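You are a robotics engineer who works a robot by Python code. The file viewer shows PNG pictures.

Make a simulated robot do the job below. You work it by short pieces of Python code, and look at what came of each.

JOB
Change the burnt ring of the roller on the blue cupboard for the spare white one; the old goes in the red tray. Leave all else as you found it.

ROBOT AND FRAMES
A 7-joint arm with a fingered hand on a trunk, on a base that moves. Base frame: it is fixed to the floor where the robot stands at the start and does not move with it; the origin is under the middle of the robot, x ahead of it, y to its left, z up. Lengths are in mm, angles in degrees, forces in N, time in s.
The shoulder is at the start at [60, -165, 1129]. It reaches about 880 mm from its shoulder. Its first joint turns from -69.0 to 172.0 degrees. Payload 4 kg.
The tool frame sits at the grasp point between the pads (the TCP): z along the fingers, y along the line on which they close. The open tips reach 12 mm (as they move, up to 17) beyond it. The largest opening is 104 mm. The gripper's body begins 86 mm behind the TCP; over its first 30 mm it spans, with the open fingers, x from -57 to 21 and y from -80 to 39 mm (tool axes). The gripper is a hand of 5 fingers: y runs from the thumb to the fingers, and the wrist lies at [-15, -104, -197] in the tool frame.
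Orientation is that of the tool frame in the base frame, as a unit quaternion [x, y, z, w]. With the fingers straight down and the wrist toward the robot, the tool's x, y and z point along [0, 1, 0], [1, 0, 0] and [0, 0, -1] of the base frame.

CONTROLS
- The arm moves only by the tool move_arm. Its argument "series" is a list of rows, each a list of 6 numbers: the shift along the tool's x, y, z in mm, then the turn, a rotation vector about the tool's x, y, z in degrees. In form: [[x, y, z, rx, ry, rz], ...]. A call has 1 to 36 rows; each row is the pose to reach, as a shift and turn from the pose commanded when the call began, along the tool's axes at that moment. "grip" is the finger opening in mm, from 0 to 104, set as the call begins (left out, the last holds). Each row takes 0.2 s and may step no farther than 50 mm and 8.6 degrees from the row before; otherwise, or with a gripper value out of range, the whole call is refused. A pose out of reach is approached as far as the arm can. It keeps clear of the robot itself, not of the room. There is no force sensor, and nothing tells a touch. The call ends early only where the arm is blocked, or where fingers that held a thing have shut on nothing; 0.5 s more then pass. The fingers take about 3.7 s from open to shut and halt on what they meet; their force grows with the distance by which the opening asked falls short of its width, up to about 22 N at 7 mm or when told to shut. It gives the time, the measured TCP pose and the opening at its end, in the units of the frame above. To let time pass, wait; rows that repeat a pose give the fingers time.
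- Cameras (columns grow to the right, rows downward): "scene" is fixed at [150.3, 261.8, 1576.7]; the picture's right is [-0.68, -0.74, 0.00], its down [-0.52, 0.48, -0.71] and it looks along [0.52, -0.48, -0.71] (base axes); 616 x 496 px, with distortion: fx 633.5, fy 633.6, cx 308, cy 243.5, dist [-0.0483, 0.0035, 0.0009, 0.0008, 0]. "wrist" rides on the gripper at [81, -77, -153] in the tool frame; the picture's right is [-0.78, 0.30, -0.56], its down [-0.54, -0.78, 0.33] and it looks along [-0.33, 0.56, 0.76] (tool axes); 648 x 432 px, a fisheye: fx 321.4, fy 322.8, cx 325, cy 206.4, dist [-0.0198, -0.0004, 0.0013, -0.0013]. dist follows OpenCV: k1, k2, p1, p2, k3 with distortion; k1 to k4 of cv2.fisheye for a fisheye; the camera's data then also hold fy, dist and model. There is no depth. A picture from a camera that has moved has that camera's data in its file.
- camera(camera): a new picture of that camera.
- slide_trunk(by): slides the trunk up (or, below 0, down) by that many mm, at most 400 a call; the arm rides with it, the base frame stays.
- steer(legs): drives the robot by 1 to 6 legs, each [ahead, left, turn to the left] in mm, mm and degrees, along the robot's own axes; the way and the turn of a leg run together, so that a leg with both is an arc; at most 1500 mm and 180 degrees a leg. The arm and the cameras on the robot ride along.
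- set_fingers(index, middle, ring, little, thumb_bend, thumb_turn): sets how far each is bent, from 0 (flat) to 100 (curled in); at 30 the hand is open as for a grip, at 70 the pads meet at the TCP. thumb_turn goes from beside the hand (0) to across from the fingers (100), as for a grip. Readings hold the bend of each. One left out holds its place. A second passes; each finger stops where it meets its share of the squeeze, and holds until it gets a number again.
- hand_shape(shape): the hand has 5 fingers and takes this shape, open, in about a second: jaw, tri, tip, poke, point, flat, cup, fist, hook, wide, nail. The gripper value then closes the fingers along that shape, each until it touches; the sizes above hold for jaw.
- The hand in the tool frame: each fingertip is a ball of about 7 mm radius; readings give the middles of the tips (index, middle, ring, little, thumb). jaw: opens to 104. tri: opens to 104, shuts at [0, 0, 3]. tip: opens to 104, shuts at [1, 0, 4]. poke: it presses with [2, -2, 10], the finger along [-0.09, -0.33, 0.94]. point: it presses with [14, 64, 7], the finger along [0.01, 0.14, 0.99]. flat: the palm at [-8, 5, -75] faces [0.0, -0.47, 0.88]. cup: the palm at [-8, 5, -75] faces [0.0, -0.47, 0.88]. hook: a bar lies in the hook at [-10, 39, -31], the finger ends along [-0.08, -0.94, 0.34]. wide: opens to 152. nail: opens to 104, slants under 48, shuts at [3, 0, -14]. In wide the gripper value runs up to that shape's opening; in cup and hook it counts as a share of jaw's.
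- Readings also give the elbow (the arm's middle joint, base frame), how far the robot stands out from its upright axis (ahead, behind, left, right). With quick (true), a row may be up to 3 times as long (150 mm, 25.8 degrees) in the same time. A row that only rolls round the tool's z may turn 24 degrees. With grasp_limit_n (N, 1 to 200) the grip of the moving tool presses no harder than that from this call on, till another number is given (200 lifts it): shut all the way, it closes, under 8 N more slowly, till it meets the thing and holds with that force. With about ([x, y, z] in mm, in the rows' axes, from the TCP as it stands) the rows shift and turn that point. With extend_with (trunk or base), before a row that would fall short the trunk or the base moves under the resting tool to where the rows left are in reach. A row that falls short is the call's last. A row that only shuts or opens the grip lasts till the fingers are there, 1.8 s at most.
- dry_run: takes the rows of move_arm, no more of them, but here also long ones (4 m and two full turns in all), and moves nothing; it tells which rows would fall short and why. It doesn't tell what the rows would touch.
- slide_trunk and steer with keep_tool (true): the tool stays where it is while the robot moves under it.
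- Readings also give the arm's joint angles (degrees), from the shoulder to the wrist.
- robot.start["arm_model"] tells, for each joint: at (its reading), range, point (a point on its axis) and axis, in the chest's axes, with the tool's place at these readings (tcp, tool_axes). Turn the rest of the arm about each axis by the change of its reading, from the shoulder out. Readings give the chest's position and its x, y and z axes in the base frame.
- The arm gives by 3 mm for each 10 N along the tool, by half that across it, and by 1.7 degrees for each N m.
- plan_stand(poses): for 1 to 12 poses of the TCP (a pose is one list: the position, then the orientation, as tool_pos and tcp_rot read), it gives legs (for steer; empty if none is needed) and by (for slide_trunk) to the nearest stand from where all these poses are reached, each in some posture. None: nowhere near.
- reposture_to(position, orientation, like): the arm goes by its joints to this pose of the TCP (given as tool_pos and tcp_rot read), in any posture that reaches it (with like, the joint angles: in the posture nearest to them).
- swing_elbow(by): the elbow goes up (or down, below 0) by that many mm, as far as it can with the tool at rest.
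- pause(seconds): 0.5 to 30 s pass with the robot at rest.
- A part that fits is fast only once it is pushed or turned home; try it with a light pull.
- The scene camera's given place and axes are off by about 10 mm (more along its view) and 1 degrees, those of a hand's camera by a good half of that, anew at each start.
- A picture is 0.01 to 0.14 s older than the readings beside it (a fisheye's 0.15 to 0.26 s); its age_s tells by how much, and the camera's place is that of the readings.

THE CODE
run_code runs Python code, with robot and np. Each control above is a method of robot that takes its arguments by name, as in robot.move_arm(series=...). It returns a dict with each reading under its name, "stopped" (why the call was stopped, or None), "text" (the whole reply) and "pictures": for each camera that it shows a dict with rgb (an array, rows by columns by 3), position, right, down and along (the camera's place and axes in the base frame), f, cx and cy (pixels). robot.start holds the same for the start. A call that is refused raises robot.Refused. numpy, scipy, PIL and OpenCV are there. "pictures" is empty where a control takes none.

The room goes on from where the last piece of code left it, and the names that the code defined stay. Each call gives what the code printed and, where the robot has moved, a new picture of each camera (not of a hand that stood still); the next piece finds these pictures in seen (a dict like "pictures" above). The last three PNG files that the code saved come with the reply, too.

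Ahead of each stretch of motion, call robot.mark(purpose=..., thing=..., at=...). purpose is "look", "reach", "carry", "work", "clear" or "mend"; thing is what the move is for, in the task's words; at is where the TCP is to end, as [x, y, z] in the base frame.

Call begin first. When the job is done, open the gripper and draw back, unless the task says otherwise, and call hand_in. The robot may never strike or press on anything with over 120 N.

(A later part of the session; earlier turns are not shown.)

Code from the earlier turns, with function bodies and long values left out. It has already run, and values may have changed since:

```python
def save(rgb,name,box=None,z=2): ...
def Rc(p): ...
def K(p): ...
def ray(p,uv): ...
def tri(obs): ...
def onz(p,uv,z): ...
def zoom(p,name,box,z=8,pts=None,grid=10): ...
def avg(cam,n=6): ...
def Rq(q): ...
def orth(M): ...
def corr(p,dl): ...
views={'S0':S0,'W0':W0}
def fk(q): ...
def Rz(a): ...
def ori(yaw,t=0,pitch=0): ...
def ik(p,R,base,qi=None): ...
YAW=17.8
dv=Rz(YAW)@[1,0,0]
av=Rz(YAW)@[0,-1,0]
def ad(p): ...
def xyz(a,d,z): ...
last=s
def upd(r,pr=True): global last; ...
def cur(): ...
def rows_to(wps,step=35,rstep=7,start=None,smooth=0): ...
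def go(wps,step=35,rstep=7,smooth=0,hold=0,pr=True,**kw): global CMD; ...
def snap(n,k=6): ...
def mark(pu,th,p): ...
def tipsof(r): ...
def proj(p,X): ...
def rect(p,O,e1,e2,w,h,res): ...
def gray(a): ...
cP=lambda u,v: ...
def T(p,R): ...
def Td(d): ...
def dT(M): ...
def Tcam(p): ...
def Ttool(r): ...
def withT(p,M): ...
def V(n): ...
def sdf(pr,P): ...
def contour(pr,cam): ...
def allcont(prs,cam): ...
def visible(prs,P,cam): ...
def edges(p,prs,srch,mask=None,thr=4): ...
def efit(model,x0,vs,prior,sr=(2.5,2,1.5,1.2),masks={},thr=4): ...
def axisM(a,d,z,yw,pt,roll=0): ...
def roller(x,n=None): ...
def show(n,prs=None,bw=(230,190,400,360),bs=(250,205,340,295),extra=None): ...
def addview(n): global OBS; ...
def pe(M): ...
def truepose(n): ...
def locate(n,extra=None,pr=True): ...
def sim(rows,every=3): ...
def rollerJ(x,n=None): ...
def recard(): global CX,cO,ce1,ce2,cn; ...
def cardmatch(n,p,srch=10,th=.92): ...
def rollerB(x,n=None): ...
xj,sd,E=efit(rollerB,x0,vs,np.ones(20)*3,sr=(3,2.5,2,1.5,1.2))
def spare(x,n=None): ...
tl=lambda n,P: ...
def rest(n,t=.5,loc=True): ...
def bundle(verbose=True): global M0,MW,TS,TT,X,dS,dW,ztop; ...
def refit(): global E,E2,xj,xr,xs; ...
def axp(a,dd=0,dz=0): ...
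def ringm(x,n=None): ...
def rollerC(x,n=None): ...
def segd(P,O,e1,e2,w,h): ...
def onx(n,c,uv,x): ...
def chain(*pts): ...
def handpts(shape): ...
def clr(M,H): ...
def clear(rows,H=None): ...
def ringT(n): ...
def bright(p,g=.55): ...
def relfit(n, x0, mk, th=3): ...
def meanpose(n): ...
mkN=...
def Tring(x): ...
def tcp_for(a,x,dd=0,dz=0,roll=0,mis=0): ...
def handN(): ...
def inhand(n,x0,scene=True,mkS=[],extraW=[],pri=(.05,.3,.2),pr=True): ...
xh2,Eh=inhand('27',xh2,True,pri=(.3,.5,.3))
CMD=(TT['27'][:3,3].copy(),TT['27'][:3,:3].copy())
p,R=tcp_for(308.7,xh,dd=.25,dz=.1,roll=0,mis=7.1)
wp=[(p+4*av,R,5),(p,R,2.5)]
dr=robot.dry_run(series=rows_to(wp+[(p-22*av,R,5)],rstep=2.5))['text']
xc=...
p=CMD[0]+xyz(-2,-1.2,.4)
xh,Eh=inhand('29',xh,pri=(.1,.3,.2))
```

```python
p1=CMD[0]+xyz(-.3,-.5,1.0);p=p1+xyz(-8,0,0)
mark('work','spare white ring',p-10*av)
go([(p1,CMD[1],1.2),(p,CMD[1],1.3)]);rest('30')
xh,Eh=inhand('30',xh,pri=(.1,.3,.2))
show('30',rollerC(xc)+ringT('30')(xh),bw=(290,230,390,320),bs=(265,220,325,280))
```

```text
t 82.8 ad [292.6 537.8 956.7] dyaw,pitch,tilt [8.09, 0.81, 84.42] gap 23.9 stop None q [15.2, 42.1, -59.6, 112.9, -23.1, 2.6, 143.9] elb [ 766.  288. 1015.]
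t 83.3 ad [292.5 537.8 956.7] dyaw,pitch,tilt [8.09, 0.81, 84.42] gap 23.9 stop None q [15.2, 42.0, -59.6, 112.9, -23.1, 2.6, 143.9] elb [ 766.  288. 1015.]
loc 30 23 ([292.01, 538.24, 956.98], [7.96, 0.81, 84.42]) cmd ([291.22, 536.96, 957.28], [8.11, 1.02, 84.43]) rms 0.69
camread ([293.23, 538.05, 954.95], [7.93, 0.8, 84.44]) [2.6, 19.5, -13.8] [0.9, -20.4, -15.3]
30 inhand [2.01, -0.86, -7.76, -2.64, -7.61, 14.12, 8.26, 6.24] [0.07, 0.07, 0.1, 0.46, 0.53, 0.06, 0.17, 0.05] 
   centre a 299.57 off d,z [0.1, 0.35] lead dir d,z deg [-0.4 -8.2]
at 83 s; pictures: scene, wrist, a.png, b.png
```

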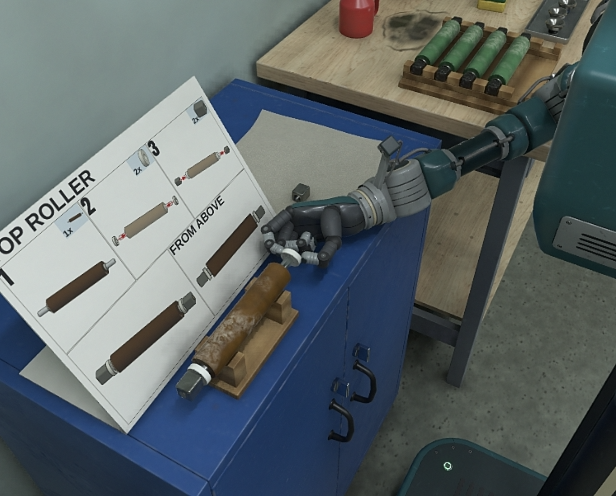

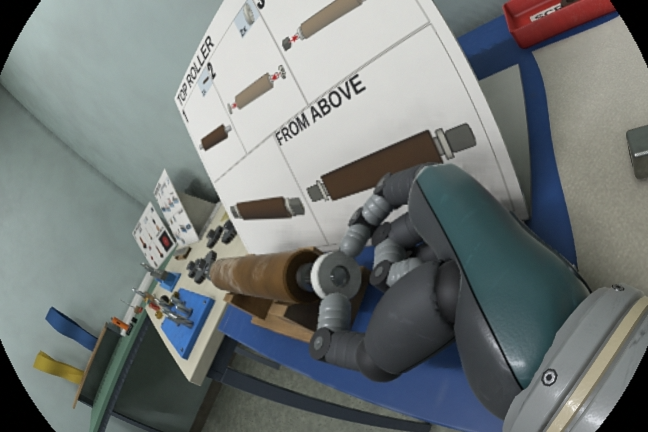

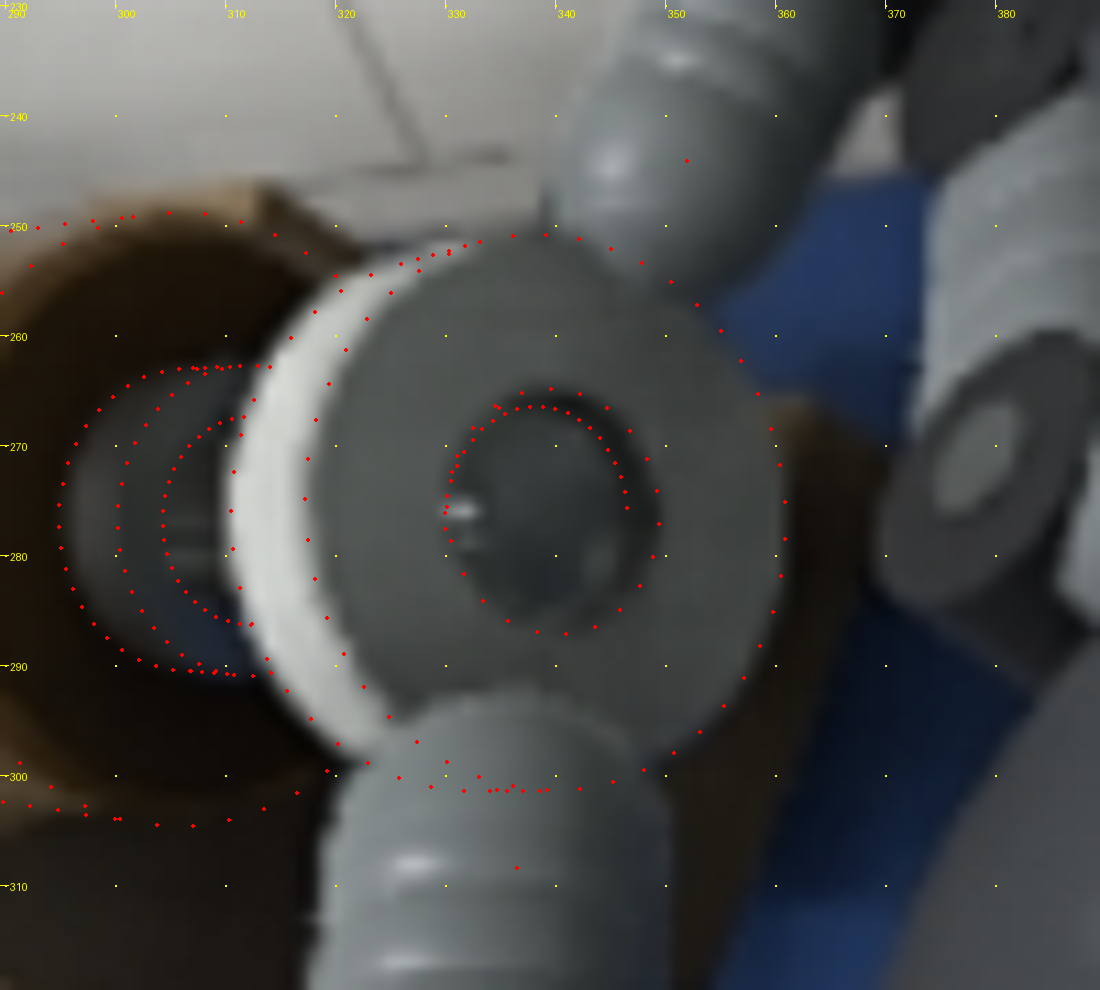

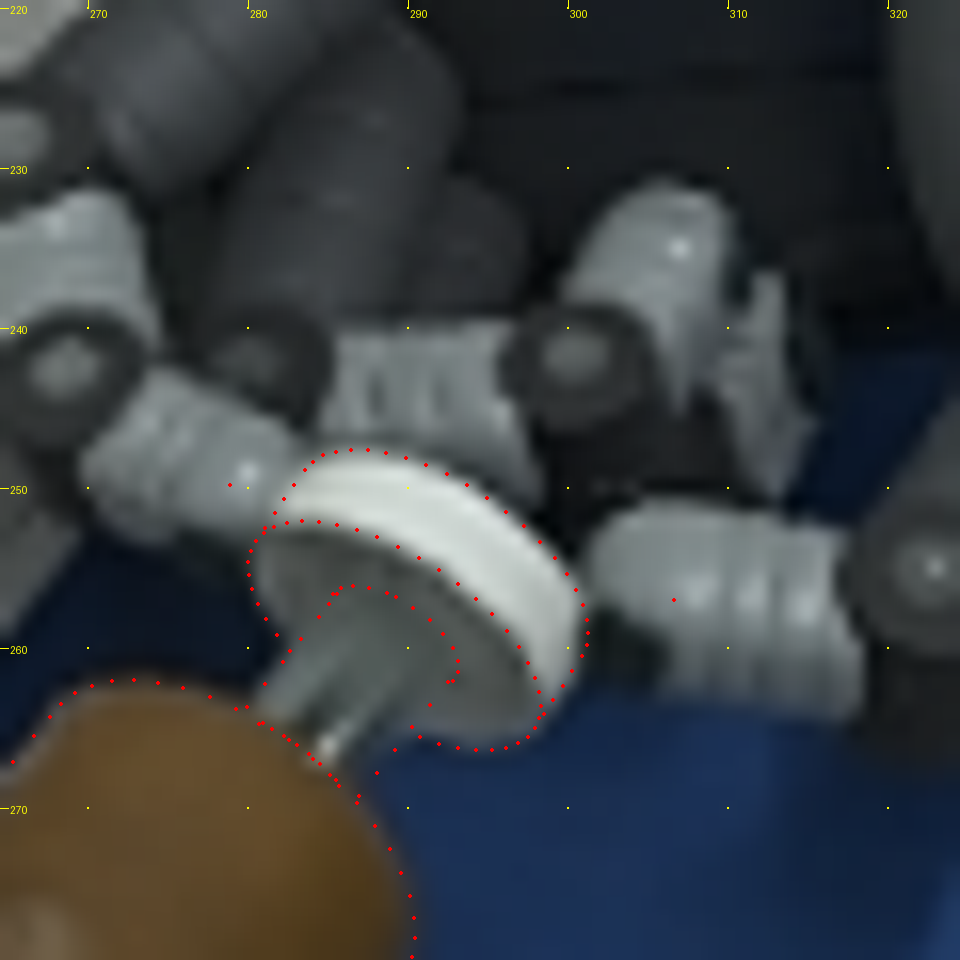

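```python
p1=CMD[0]+xyz(-2,.2,-1.0);p=p1+xyz(-10,0.2,-.2)
mark('work','spare white ring',p)
go([(p1,CMD[1],1.5),(p,CMD[1],2)]);rest('31')
xh,Eh=inhand('31',xh,pri=(.1,.3,.2))
xc1,sd,Ec=efit(lambda x,n:rollerC(x)+[dict(ringT('31')(xh)[0],occ=1)],xc,{n:V(n) for n in('W31','S31')},np.ones(7)*2);print(xc1.round(2).tolist())
show('31',rollerC(xc)+ringT('31')(xh),bw=(290,230,400,320),bs=(255,220,325,290))
```

```text
t 85.1 ad [280.  538.3 954.4] dyaw,pitch,tilt [8.09, 0.81, 84.42] gap 23.5 stop None q [16.0, 40.2, -60.8, 112.0, -23.2, 1.5, 143.3] elb [ 755.  292. 1009.]
t 85.6 ad [280.2 538.3 954.4] dyaw,pitch,tilt [8.03, 0.65, 84.33] gap 23.5 stop None q [16.0, 40.2, -60.8, 112.1, -23.2, 1.5, 143.3] elb [ 755.  292. 1009.]
loc 31 24 ([279.3, 538.79, 954.95], [7.96, 0.76, 84.4]) cmd ([279.22, 537.36, 956.08], [8.11, 1.02, 84.43]) rms 0.68
camread ([279.66, 539.02, 954.47], [7.95, 0.72, 84.41]) [2.0, 17.9, -14.3] [2.1, -19.2, -14.6]
31 inhand [3.4, -1.08, -7.53, 8.37, -7.04, 14.21, 8.13, 6.12] [0.09, 0.09, 0.13, 0.55, 0.51, 0.07, 0.14, 0.1] 
   centre a 286.54 off d,z [0.39, -0.32] lead dir d,z deg [-0.9  2.7]
[-0.75, 0.1, -0.22, 0.14, -0.3, 8.25, 274.68]
at 86 s; pictures: scene, wrist, a.png, b.png
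```

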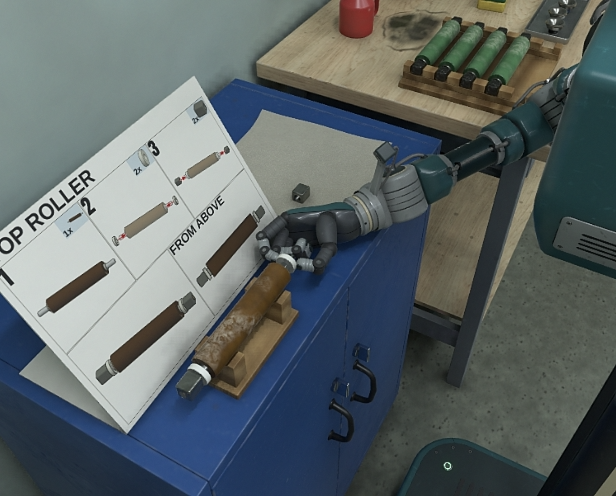

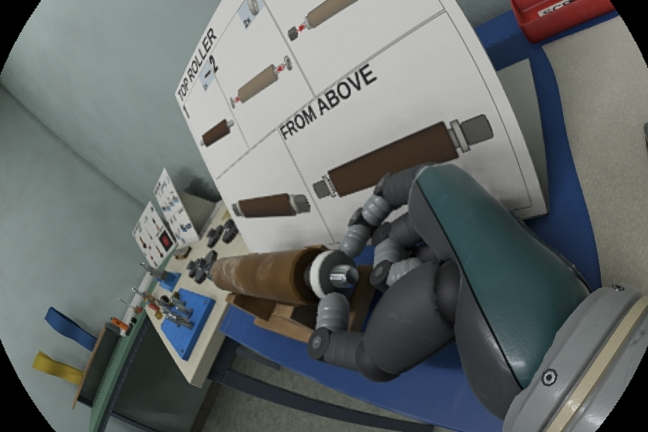

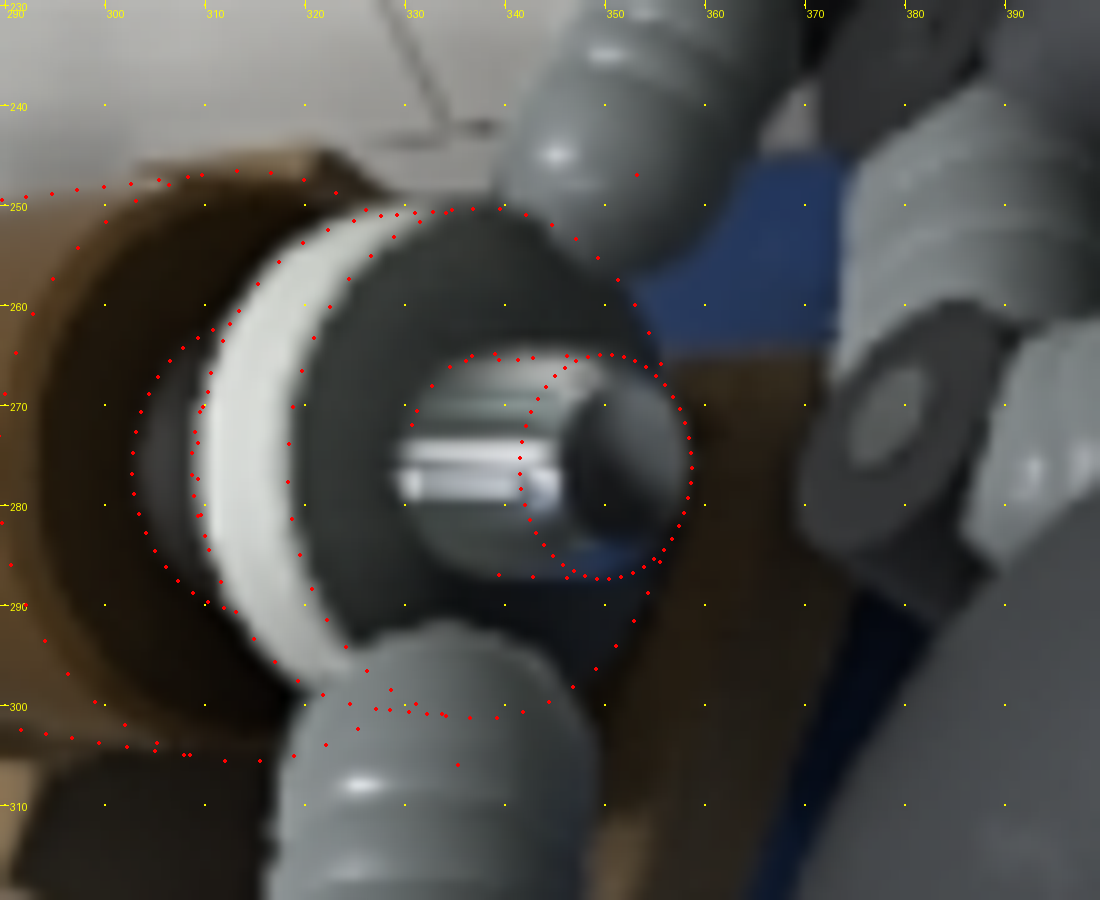

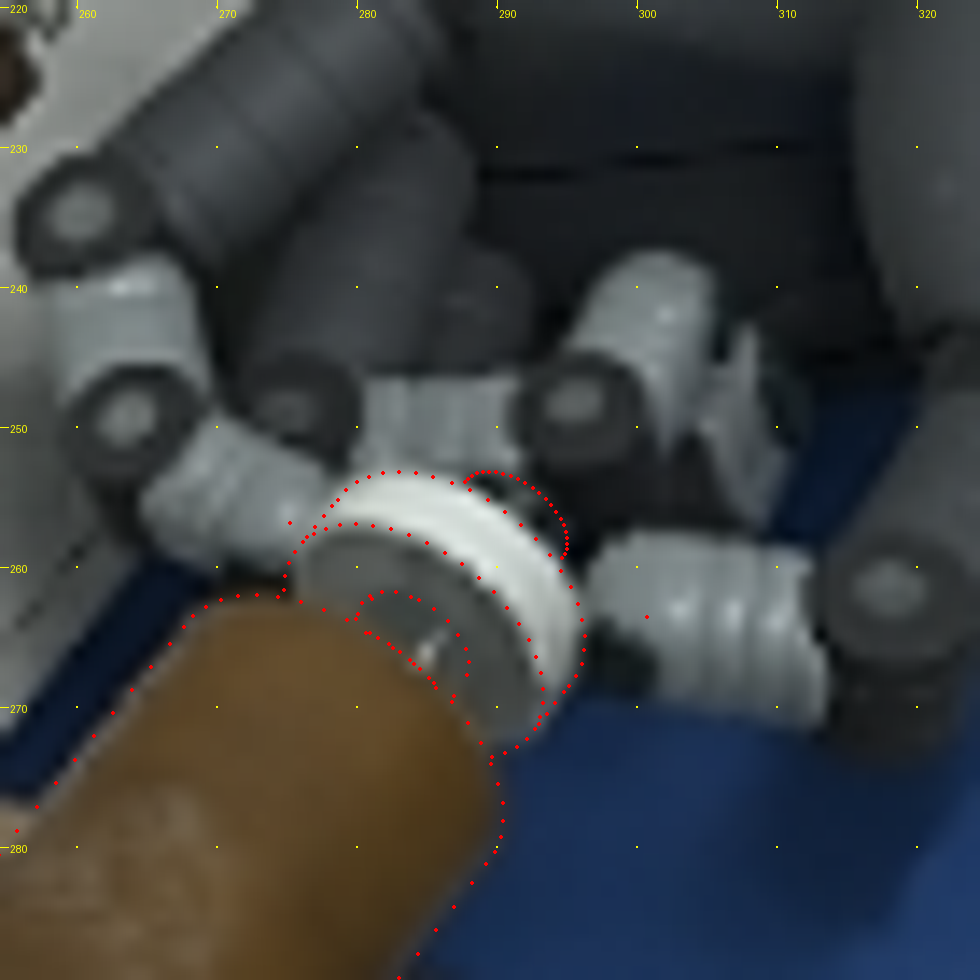

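```python
out=[]
for k,a,b in [('mDIP',(295.5,248),(378,271)),('mPIP',(275.5,249),(380,232.5))]:
    P,e=tri([(V('S31'),a),(V('W31'),b)]);print(k,tl('31',P),e,ad(P));out.append(tl('31',P))
seg=np.array([out[0]+(out[1]-out[0])*f-[7.3,0,0] for f in np.linspace(0,1,11)])
for sh in(0,4,8,9):
    P=seg@TT['31'][:3,:3].T+TT['31'][:3,3]-sh*av;A=np.c_[P@av,P@dv,P[:,2]];rad=np.hypot(A[:,1]-538.5,A[:,2]-959.2)
    print(sh,np.min([np.hypot(np.maximum(rad-R_,0),np.maximum(A[:,0]-a_,0)) for R_,a_ in((6,300.8),(4.7,302.2))],0).min()-7.5)
```

```text
mDIP [ -0.9  -2.4 -39.8] [0.2, 0.2] [318.9 541.9 957.9]
mPIP [ -2.9  24.3 -31.1] [0.3, 0.3] [306.9 567.2 954.8]
0 9.445931473197884
4 6.0202523618357215
8 2.691367899164394
9 1.8996396030837612
at 86 s; pictures: none, as the robot has not moved
```

```python
p=CMD[0]+xyz(-9.3,0,.5)
mark('work','spare white ring',p)
go([(p,CMD[1],1.8)]);rest('32')
xh,Eh=inhand('32',xh,pri=(.1,.3,.2))
xc1,sd,Ec=efit(lambda x,n:rollerC(x)+[dict(ringT('32')(xh)[0],occ=1)],xc,{n:V(n) for n in('W32','S32')},np.array([2,2,2,2,2,.01,.01]));print(xc1.round(2).tolist())
show('32',rollerC(xc)+ringT('32')(xh),bw=(290,230,400,320),bs=(255,220,325,290))
```

```text
t 87.3 ad [270.9 538.8 955.5] dyaw,pitch,tilt [7.98, 0.7, 84.39] gap 23.6 stop None q [16.8, 39.1, -61.9, 112.0, -23.0, 0.1, 142.9] elb [ 749.  294. 1006.]
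t 87.8 ad [270.8 538.8 955.6] dyaw,pitch,tilt [7.98, 0.7, 84.39] gap 23.6 stop None q [16.9, 39.0, -62.0, 112.0, -23.0, 0.0, 142.9] elb [ 749.  294. 1006.]
loc 32 23 ([270.38, 538.79, 955.82], [7.9, 0.85, 84.4]) cmd ([269.92, 537.36, 956.58], [8.11, 1.02, 84.43]) rms 0.49
camread ([269.88, 538.95, 955.68], [7.9, 0.9, 84.43]) [2.2, 18.7, -13.5] [2.1, -19.2, -14.6]
32 inhand [2.96, -0.73, -7.33, 9.97, -6.42, 14.31, 7.84, 6.01] [0.11, 0.08, 0.17, 0.65, 0.56, 0.08, 0.14, 0.13] 
   centre a 277.42 off d,z [0.69, 0.1] lead dir d,z deg [-1.4  4.2]
[-0.48, 0.24, -0.18, 0.15, -0.21, 8.9, 274.94]
at 88 s; pictures: scene, wrist, a.png, b.png
```

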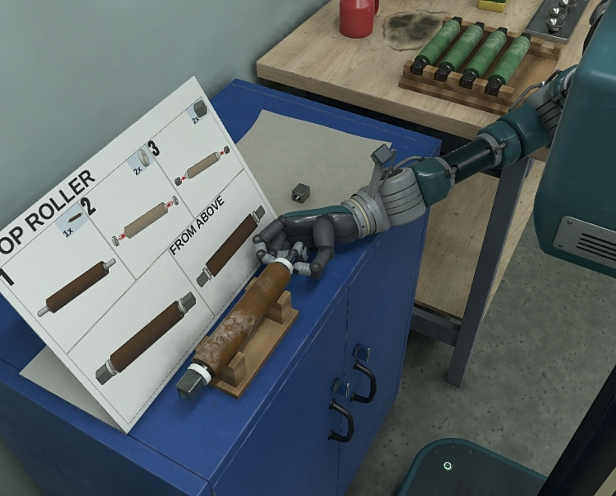

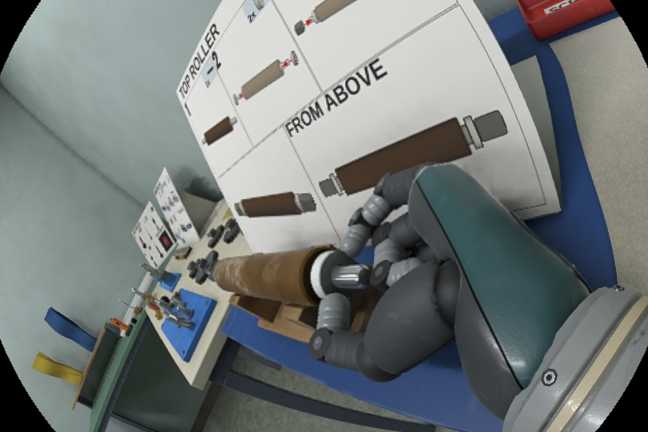

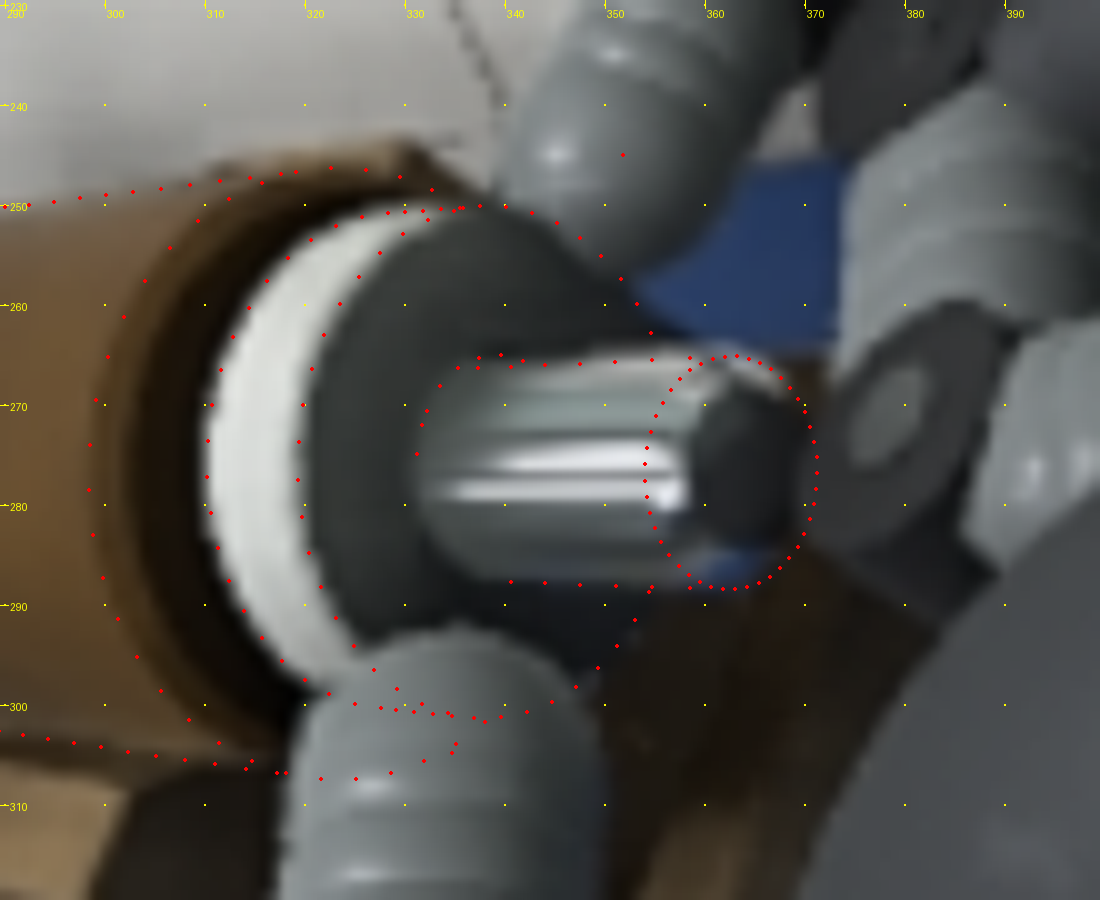

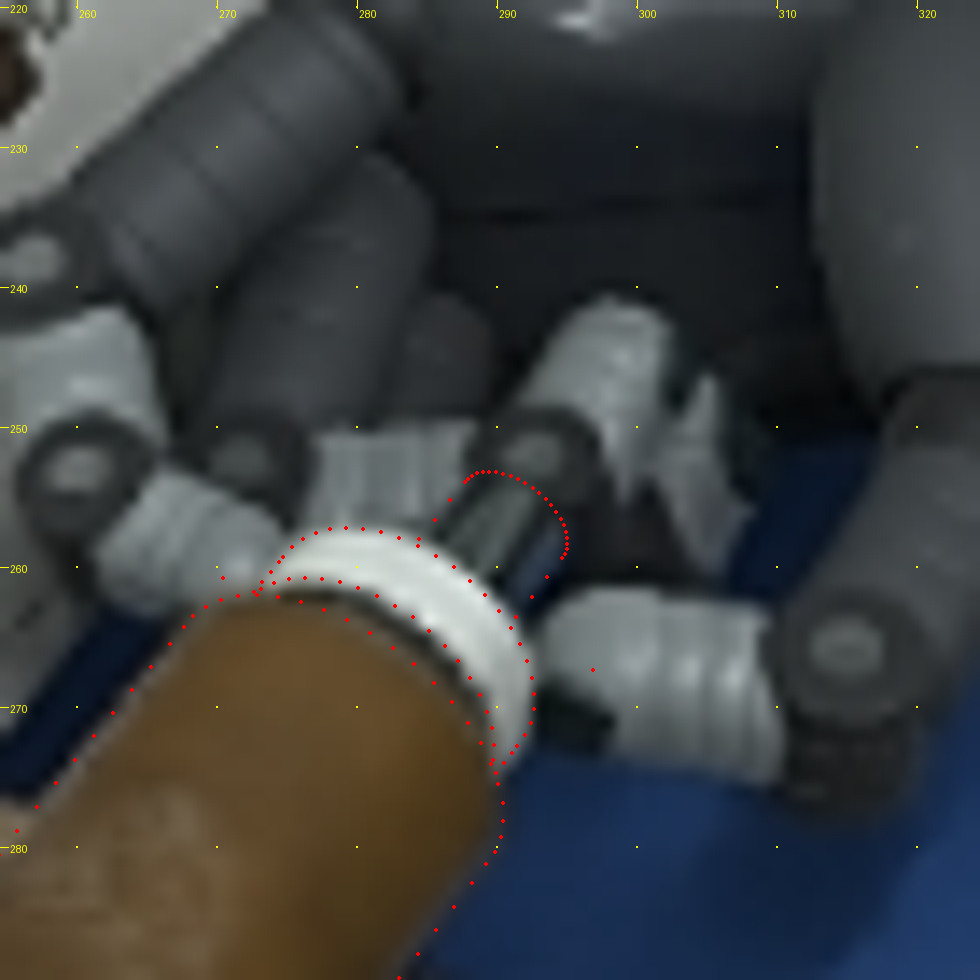

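```python
mark('clear','spare white ring',CMD[0]+60*av+[0,0,25])
go([CMD],grip=40,grasp_limit_n=200);print(last['fingertips']);rest('33')
xh,Eh=inhand('33',xh,pri=(.1,.3,.2))
show('33',rollerB(xj),bw=(290,230,400,320),bs=(255,220,325,290))
```

```text
t 89.3 ad [269.1 538.4 956. ] dyaw,pitch,tilt [8.1, 0.68, 84.51] gap 41.0 stop None q [16.8, 38.9, -62.0, 111.9, -23.0, 0.1, 142.9] elb [ 750.  297. 1006.]
[[0.6, 27.4, -14.0], [-10.1, -4.3, -42.7], [-25.1, -6.7, -57.6], [-35.9, -7.9, -64.0], [1.4, -27.9, -15.3]]
t 89.9 ad [269.  539.2 956.1] dyaw,pitch,tilt [7.98, 0.7, 84.39] gap 41.1 stop None q [16.9, 38.9, -61.9, 111.9, -23.0, 0.1, 142.9] elb [ 750.  297. 1006.]
loc 33 22 ([268.52, 538.55, 956.09], [8.0, 0.76, 84.46]) cmd ([269.92, 537.36, 956.58], [8.11, 1.02, 84.43]) rms 0.63
camread ([269.2, 538.61, 954.74], [8.05, 0.8, 84.4]) [1.1, 27.5, -14.8] [1.4, -27.9, -15.3]
33 inhand [1.72, -1.26, -9.35, 8.5, -6.45, 14.53, 7.95, 6.09] [0.11, 0.08, 0.16, 0.6, 0.6, 0.09, 0.15, 0.1] 
   centre a 277.74 off d,z [0.21, -0.67] lead dir d,z deg [-1.5  2.9]
at 90 s; pictures: scene, wrist, a.png, b.png
```

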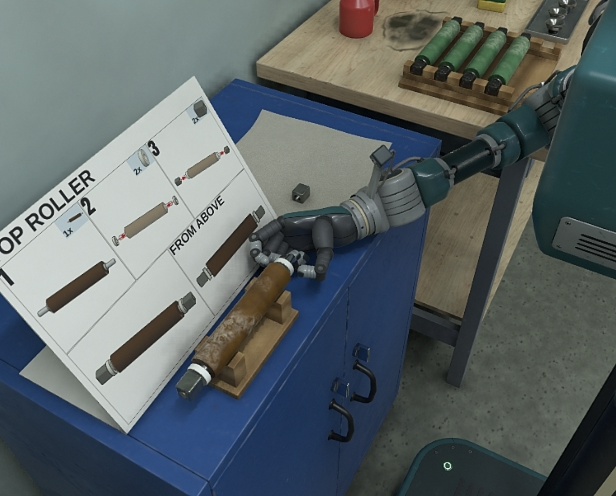

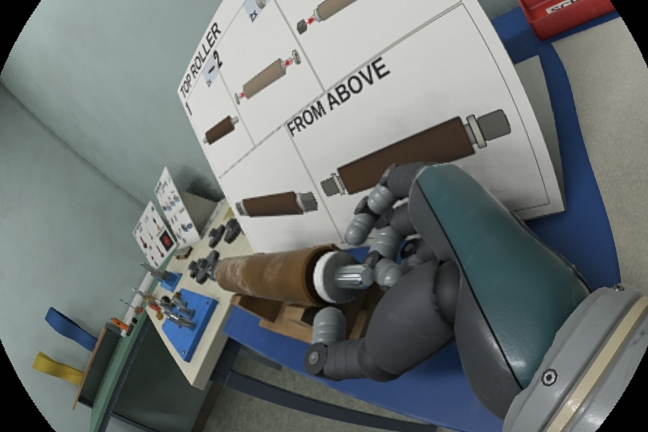

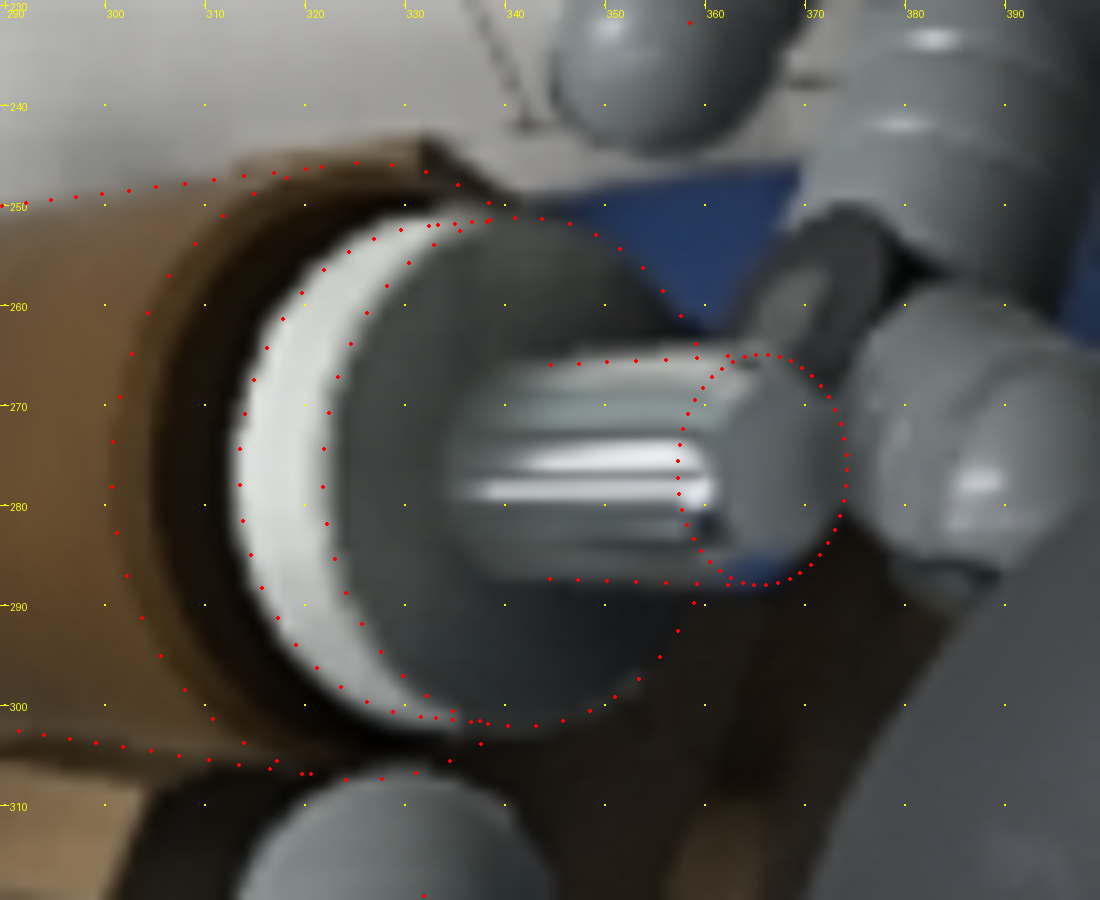

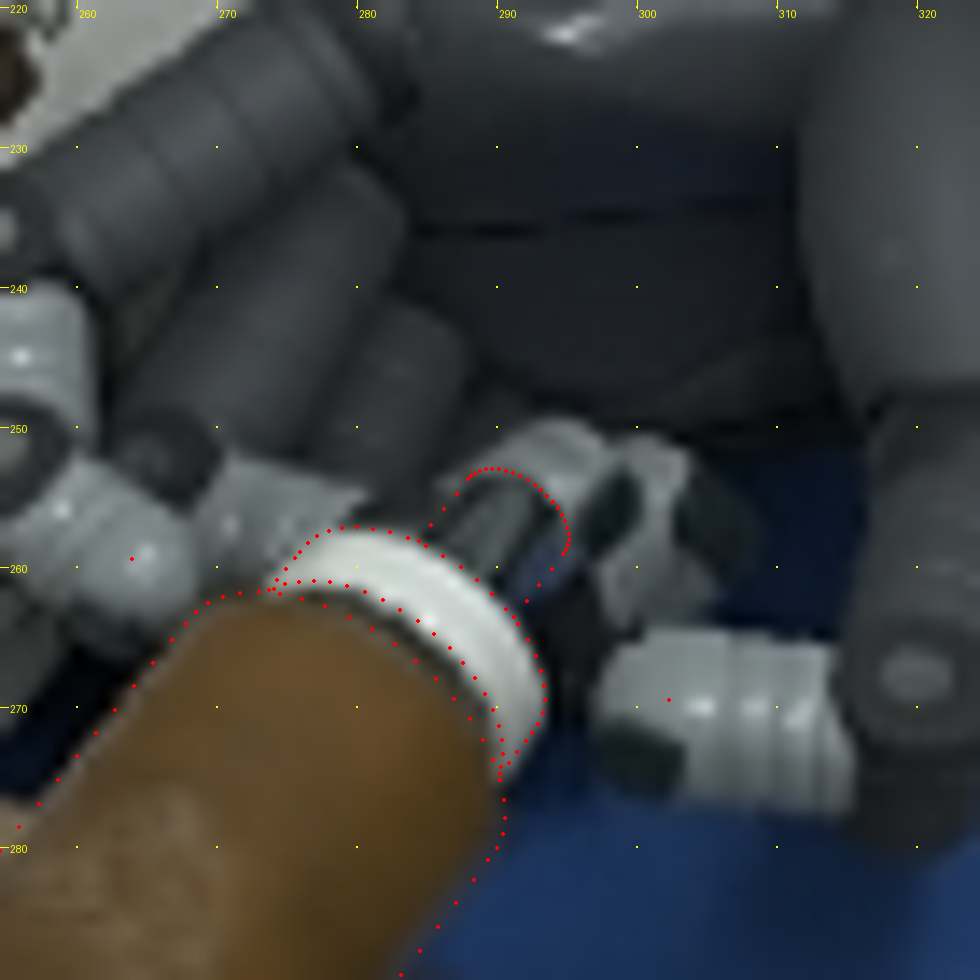

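```python
def blockm(x,n=None): return [dict(kind='box',M=axisM(x[0],x[1],x[2],x[3],x[4],x[5]),r=x[6],z0=-x[7]/2,z1=x[7]/2,n=8)]
xk,sd,Ek=efit(blockm,[468.5,619.5,911,0,0,0,10.1,24.3],{n:V(n) for n in('W8','W12','W13','W27','S13')},np.array([3,3,2,5,.1,.1,.2,.5]),sr=(3,2.5,2,1.2));print(xk.round(2).tolist(),sd.round(2).tolist())
print('block in tool at first grip',tl('4',axp((xj[9]+xj[13])/2)))
zoom(views['W13'],'a.png',(260,310,325,375),12,Ek['W13'][4])
CMD=(TT['33'][:3,3]+xyz(.5,-.3,.2),TT['33'][:3,:3].copy())
Rb=ori(YAW+xk[3]);pk=xyz(*xk[:3])-Rb@np.array([.6,0,3.9])
wp=[(CMD[0]+xyz(18,0,0.5),CMD[1],9),(CMD[0]+xyz(50,0,14),ori(YAW+7,80),18),(xyz(400,555,990),ori(YAW+3,42)),(pk+xyz(-2,-6,55),Rb),(pk+[0,0,42],Rb,15)]
rows=rows_to(wp,smooth=1);m=clear(rows,handN());sim(rows,4);print(robot.dry_run(series=rows)['text'])
```

```text
[469.01, 620.29, 911.61, -0.71, -0.07, -0.03, 9.96, 24.13] [0.06, 0.09, 0.12, 0.31, 0.13, 0.1, 0.03, 0.1]
block in tool at first grip [0.3 0.9 5.1]
card [17, 17, 20, 26, 37, 41, 43, 45, 49, 53, 52, 50, 50, 53, 57, 62, 64, 65]
roller [2, 4, 8, 18, 33, 47, 62, 75, 88, 101, 111, 120, 128, 136, 144, 152, 149, 145]
cradle [21, 29, 42, 58, 74, 89, 103, 118, 132, 145, 156, 165, 173, 181, 189, 194, 183, 179]
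top [6, 7, 12, 21, 31, 41, 51, 62, 72, 82, 88, 90, 88, 85, 82, 77, 71, 64]
wall [326, 326, 326, 326, 325, 323, 321, 318, 316, 312, 306, 297, 287, 278, 269, 260, 253, 249]
block [84, 82, 73, 61, 52, 48, 50, 58, 61, 64, 66, 65, 64, 61, 55, 50, 44, 38]
0 [ 17.  40. -61. 112. -23.   1. 143.] elb [ 752.  295. 1009.] wr [482. 461. 962.]
4 [ 23.  51. -66. 120. -21.  -4. 145.] elb [ 803.  303. 1062.] wr [ 529.  458. 1001.]
8 [  68.   62. -103.  133.    5.  -29.  128.] elb [ 840.  369. 1197.] wr [ 547.  457. 1101.]
12 [  89.   56. -113.  134.   29.  -52.  108.] elb [ 820.  413. 1256.] wr [ 521.  478. 1158.]
16 [  95.   44. -118.  128.   38.  -71.  100.] elb [ 772.  465. 1282.] wr [ 478.  510. 1162.]
17 [  94.   44. -118.  127.   37.  -70.  100.] elb [ 772.  465. 1278.] wr [ 480.  514. 1155.]
every row is in reach
fingertips at the last pose, as now bent (base frame): [[761.0, -248.0, 972.0], [733.0, -267.0, 1001.0], [735.0, -283.0, 1014.0], [738.0, -294.0, 1020.0], [707.0, -264.0, 973.0]]
at 90 s; pictures: scene, wrist, a.png
```

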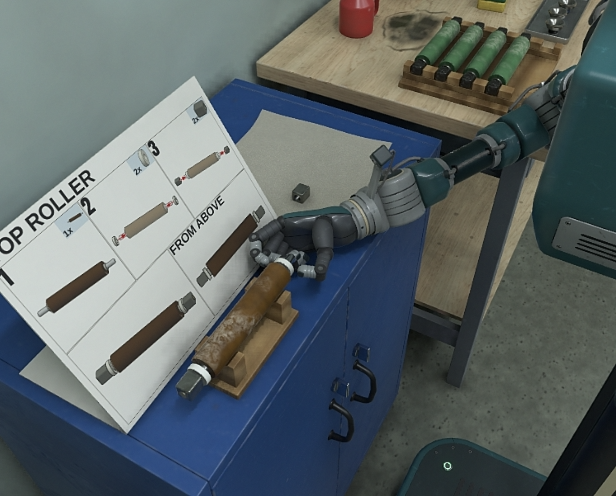

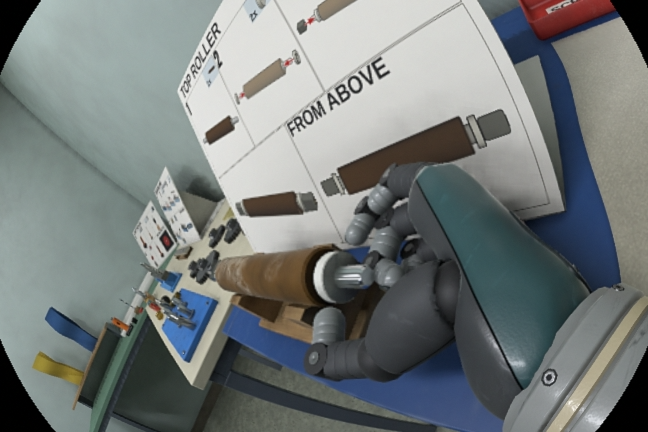

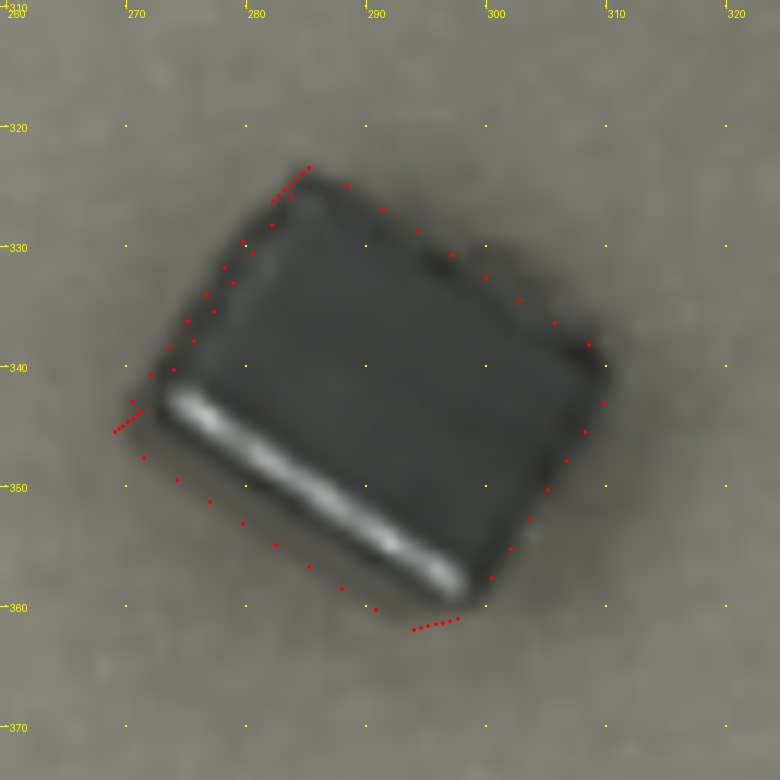

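```python
mark('reach','end block of the roller',pk)
r=go(wp,smooth=1)
if not r['stopped']:
    upd(robot.hand_shape(shape='tip'));snap('34');locate('34');print(pe(truepose('34')))
    CMD=(TT['34'][:3,3].copy(),TT['34'][:3,:3].copy())
    xk2,sd,Ek=efit(blockm,xk,{n:V(n) for n in('W34','S34')},np.array([3,3,.3,2,.1,.1,.05,.1]),sr=(3,2.5,2,1.2));print(xk2.round(2).tolist())
    if np.abs(xk2-xk)[:3].max()<2 and np.linalg.norm(CMD[0]-last['tool_pos'])<3:
        pk=xyz(*xk2[:3])-Rb@np.array([.6,0,4.2])
        go([(pk+[0,0,10],Rb,5),(pk,Rb,3)],grip=32);rest('35',loc=False);meanpose('35')
        show('35',blockm(xk2),bs=(260,140,350,230))
```

```text
t 94.1 ad [471.1 619.8 957.6] dyaw,pitch,tilt [-0.81, 0.28, -0.2] gap 41.1 stop None q [93.6, 44.3, -117.0, 126.8, 37.5, -70.7, 98.9] elb [ 775.  464. 1274.]
t 95.0 ad [470.9 619.7 957.7] dyaw,pitch,tilt [-0.81, 0.28, -0.2] gap 92.9 stop None q [93.6, 44.3, -117.0, 126.9, 37.5, -70.7, 98.9] elb [ 775.  464. 1274.]
loc 34 4 ([469.93, 619.4, 956.95], [-0.75, 0.26, -0.2]) cmd ([469.61, 620.28, 957.51], [-0.71, 0.0, 0.0]) rms 0.74
([470.7, 620.62, 956.94], [-0.72, 0.18, -0.22])
[468.81, 620.15, 911.57, 0.22, -0.1, -0.03, 9.96, 23.27]
t 98.4 ad [468.9 622.4 914.9] dyaw,pitch,tilt [-0.71, 0.07, 0.09] gap 32.6 stop None q [88.2, 42.7, -119.2, 123.4, 30.5, -68.4, 102.0] elb [ 768.  473. 1252.]
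t 98.9 ad [469.1 622.3 915. ] dyaw,pitch,tilt [-0.71, 0.07, 0.09] gap 32.6 stop None q [88.2, 42.7, -119.2, 123.4, 30.5, -68.4, 102.0] elb [ 768.  473. 1252.]
camread ([470.0, 621.92, 915.12], [-0.76, -0.11, 0.13]) [-0.6, 22.9, 3.8] [0.5, -24.1, 3.5]
at 99 s; pictures: scene, wrist, a.png, b.png
```

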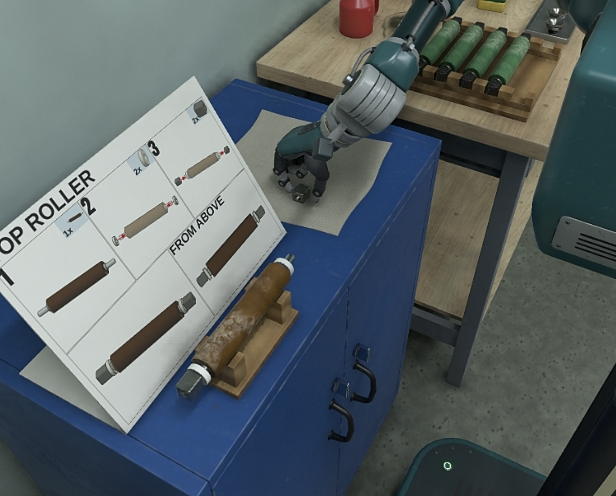

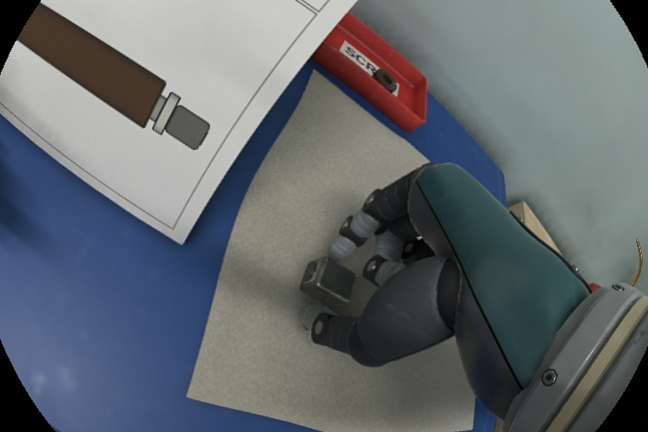

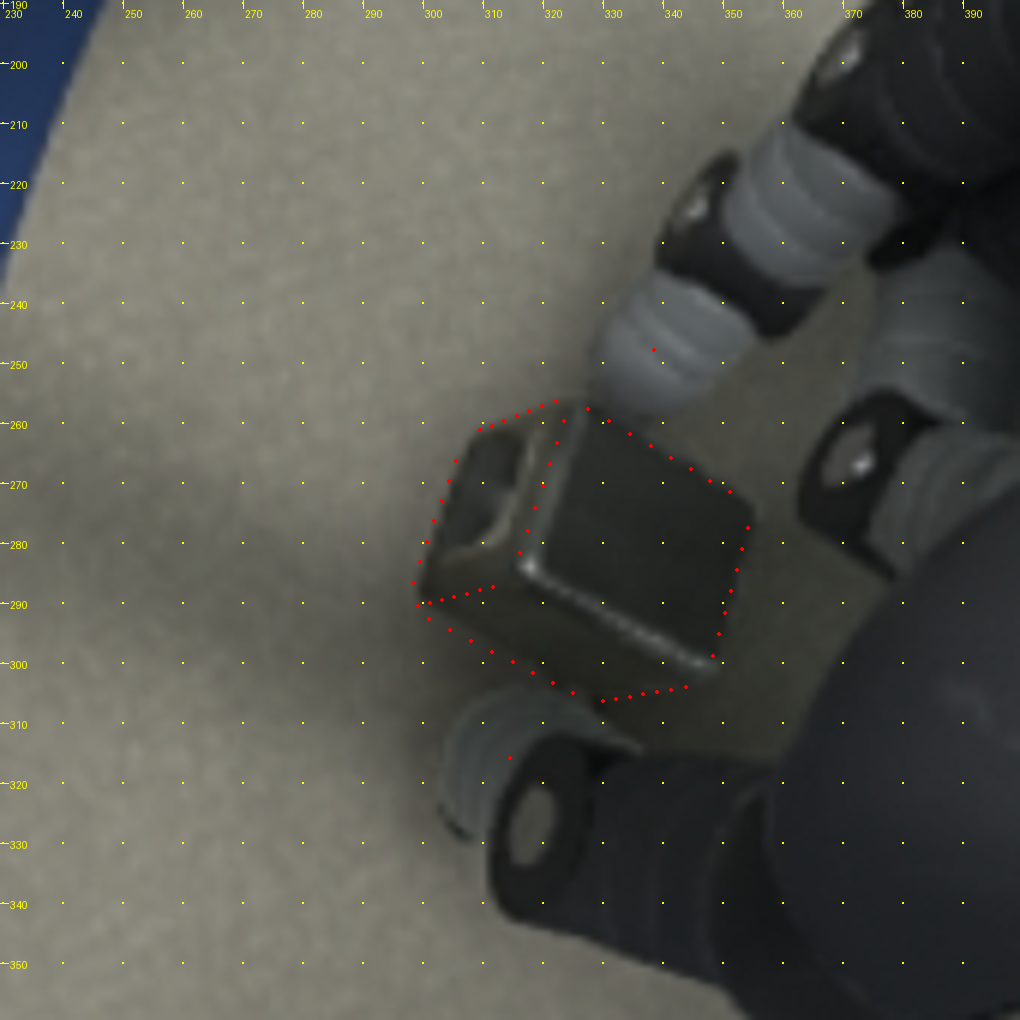

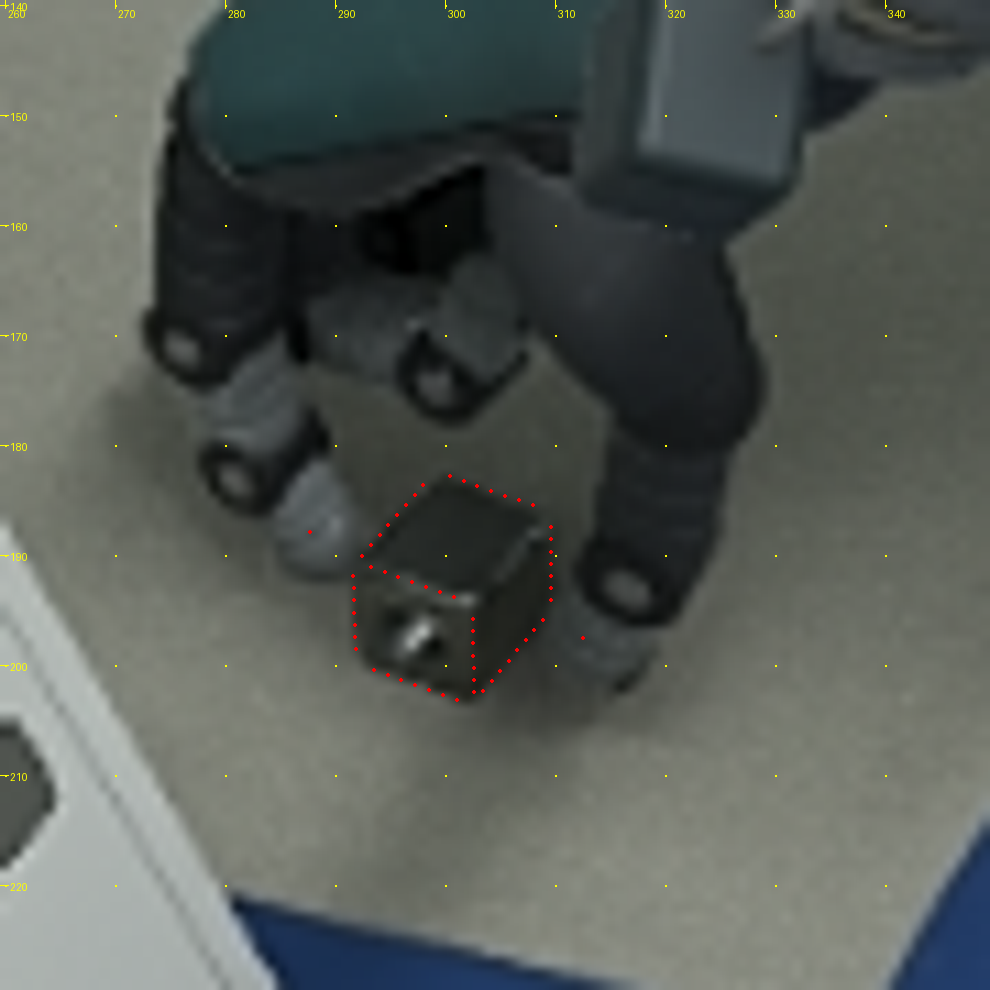

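```python
p=CMD[0]+xyz(0,-1.4,.4)
mark('reach','end block of the roller',p)
r=go([(p,CMD[1])],grip=0,hold=6);print(last['fingertips'])
if 16<r['finger_gap']<22:
    Ri=ori(YAW+xj[2]-.3);pi_=axp(323,.15,-.15)-Ri@np.array([.5,-.2,3.8])
    CMD=(CMD[0]+xyz(0,1,-.3),CMD[1])
    wp=[(CMD[0]+xyz(-3,-3,25),Rb,12),(xyz(425,570,962),Rb,30),(pi_+xyz(35,1,3),Ri,25),(pi_,Ri,12)]
    m=clear(rows_to(wp,smooth=1))
    mark('carry','end block of the roller',pi_)
    go(wp,smooth=1);rest('36')
    def blockT(n):
        def f(x,_=None): return [dict(kind='box',M=axisM(x[0],x[1],x[2],x[3],x[4],x[5]),r=10.0,z0=-12,z1=12,n=8,hole=x[6])]
        return f
    c=ad((TT['36']@[.5,-.2,3.8,1])[:3])
    show('36',rollerB(xj)+blockT('36')(np.r_[c,0,0,0,6.6]),bw=(260,220,380,330),bs=(265,215,330,280))
```

```text
t 100.8 ad [469.6 620.2 915.2] dyaw,pitch,tilt [-0.71, 0.07, 0.09] gap 15.9 stop None q [88.1, 42.9, -119.2, 123.7, 30.4, -68.7, 102.1] elb [ 767.  468. 1249.]
[[2.1, 13.6, 4.1], [-9.1, -3.1, -55.1], [-24.4, -6.8, -63.9], [-36.6, -7.0, -67.8], [-0.7, -15.7, 2.0]]
at 101 s; pictures: scene, wrist
```

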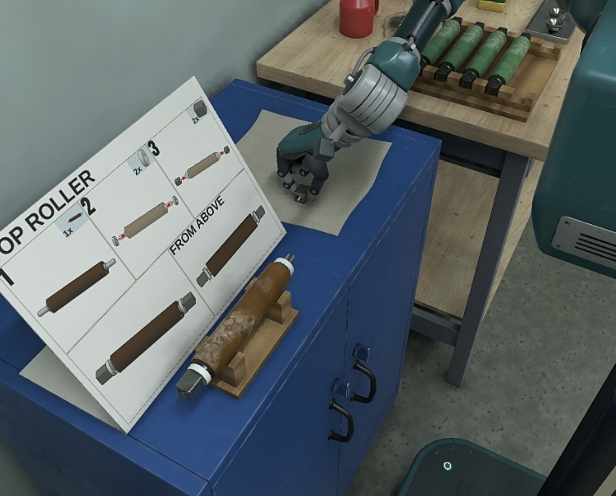

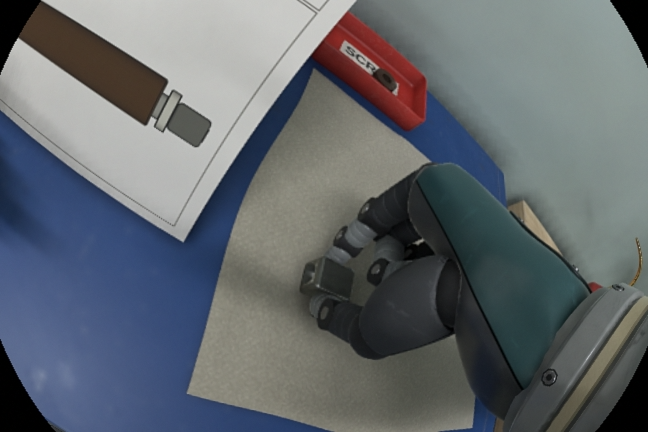

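```python
snap('36');meanpose('36')
def blockB(x,_=None): return [dict(kind='box',M=axisM(x[0],x[1],x[2],x[3],x[4],x[5]),r=10.0,z0=-12,z1=12,n=8)]
zoom(bright(views['W36'],.6),'a.png',(285,230,375,325),11,proj(V('W36'),allcont(blockB(xk2),V('W36')['position'])[0][visible(blockB(xk2),allcont(blockB(xk2),V('W36')['position'])[0],V('W36')['position'])]))
zoom(bright(views['W6'],.6),'b.png',(285,230,375,325),11)
zoom(bright(views['S36'],.6),'c.png',(275,165,325,215),18)
```

```text
at 101 s; pictures: a.png, b.png, c.png
```

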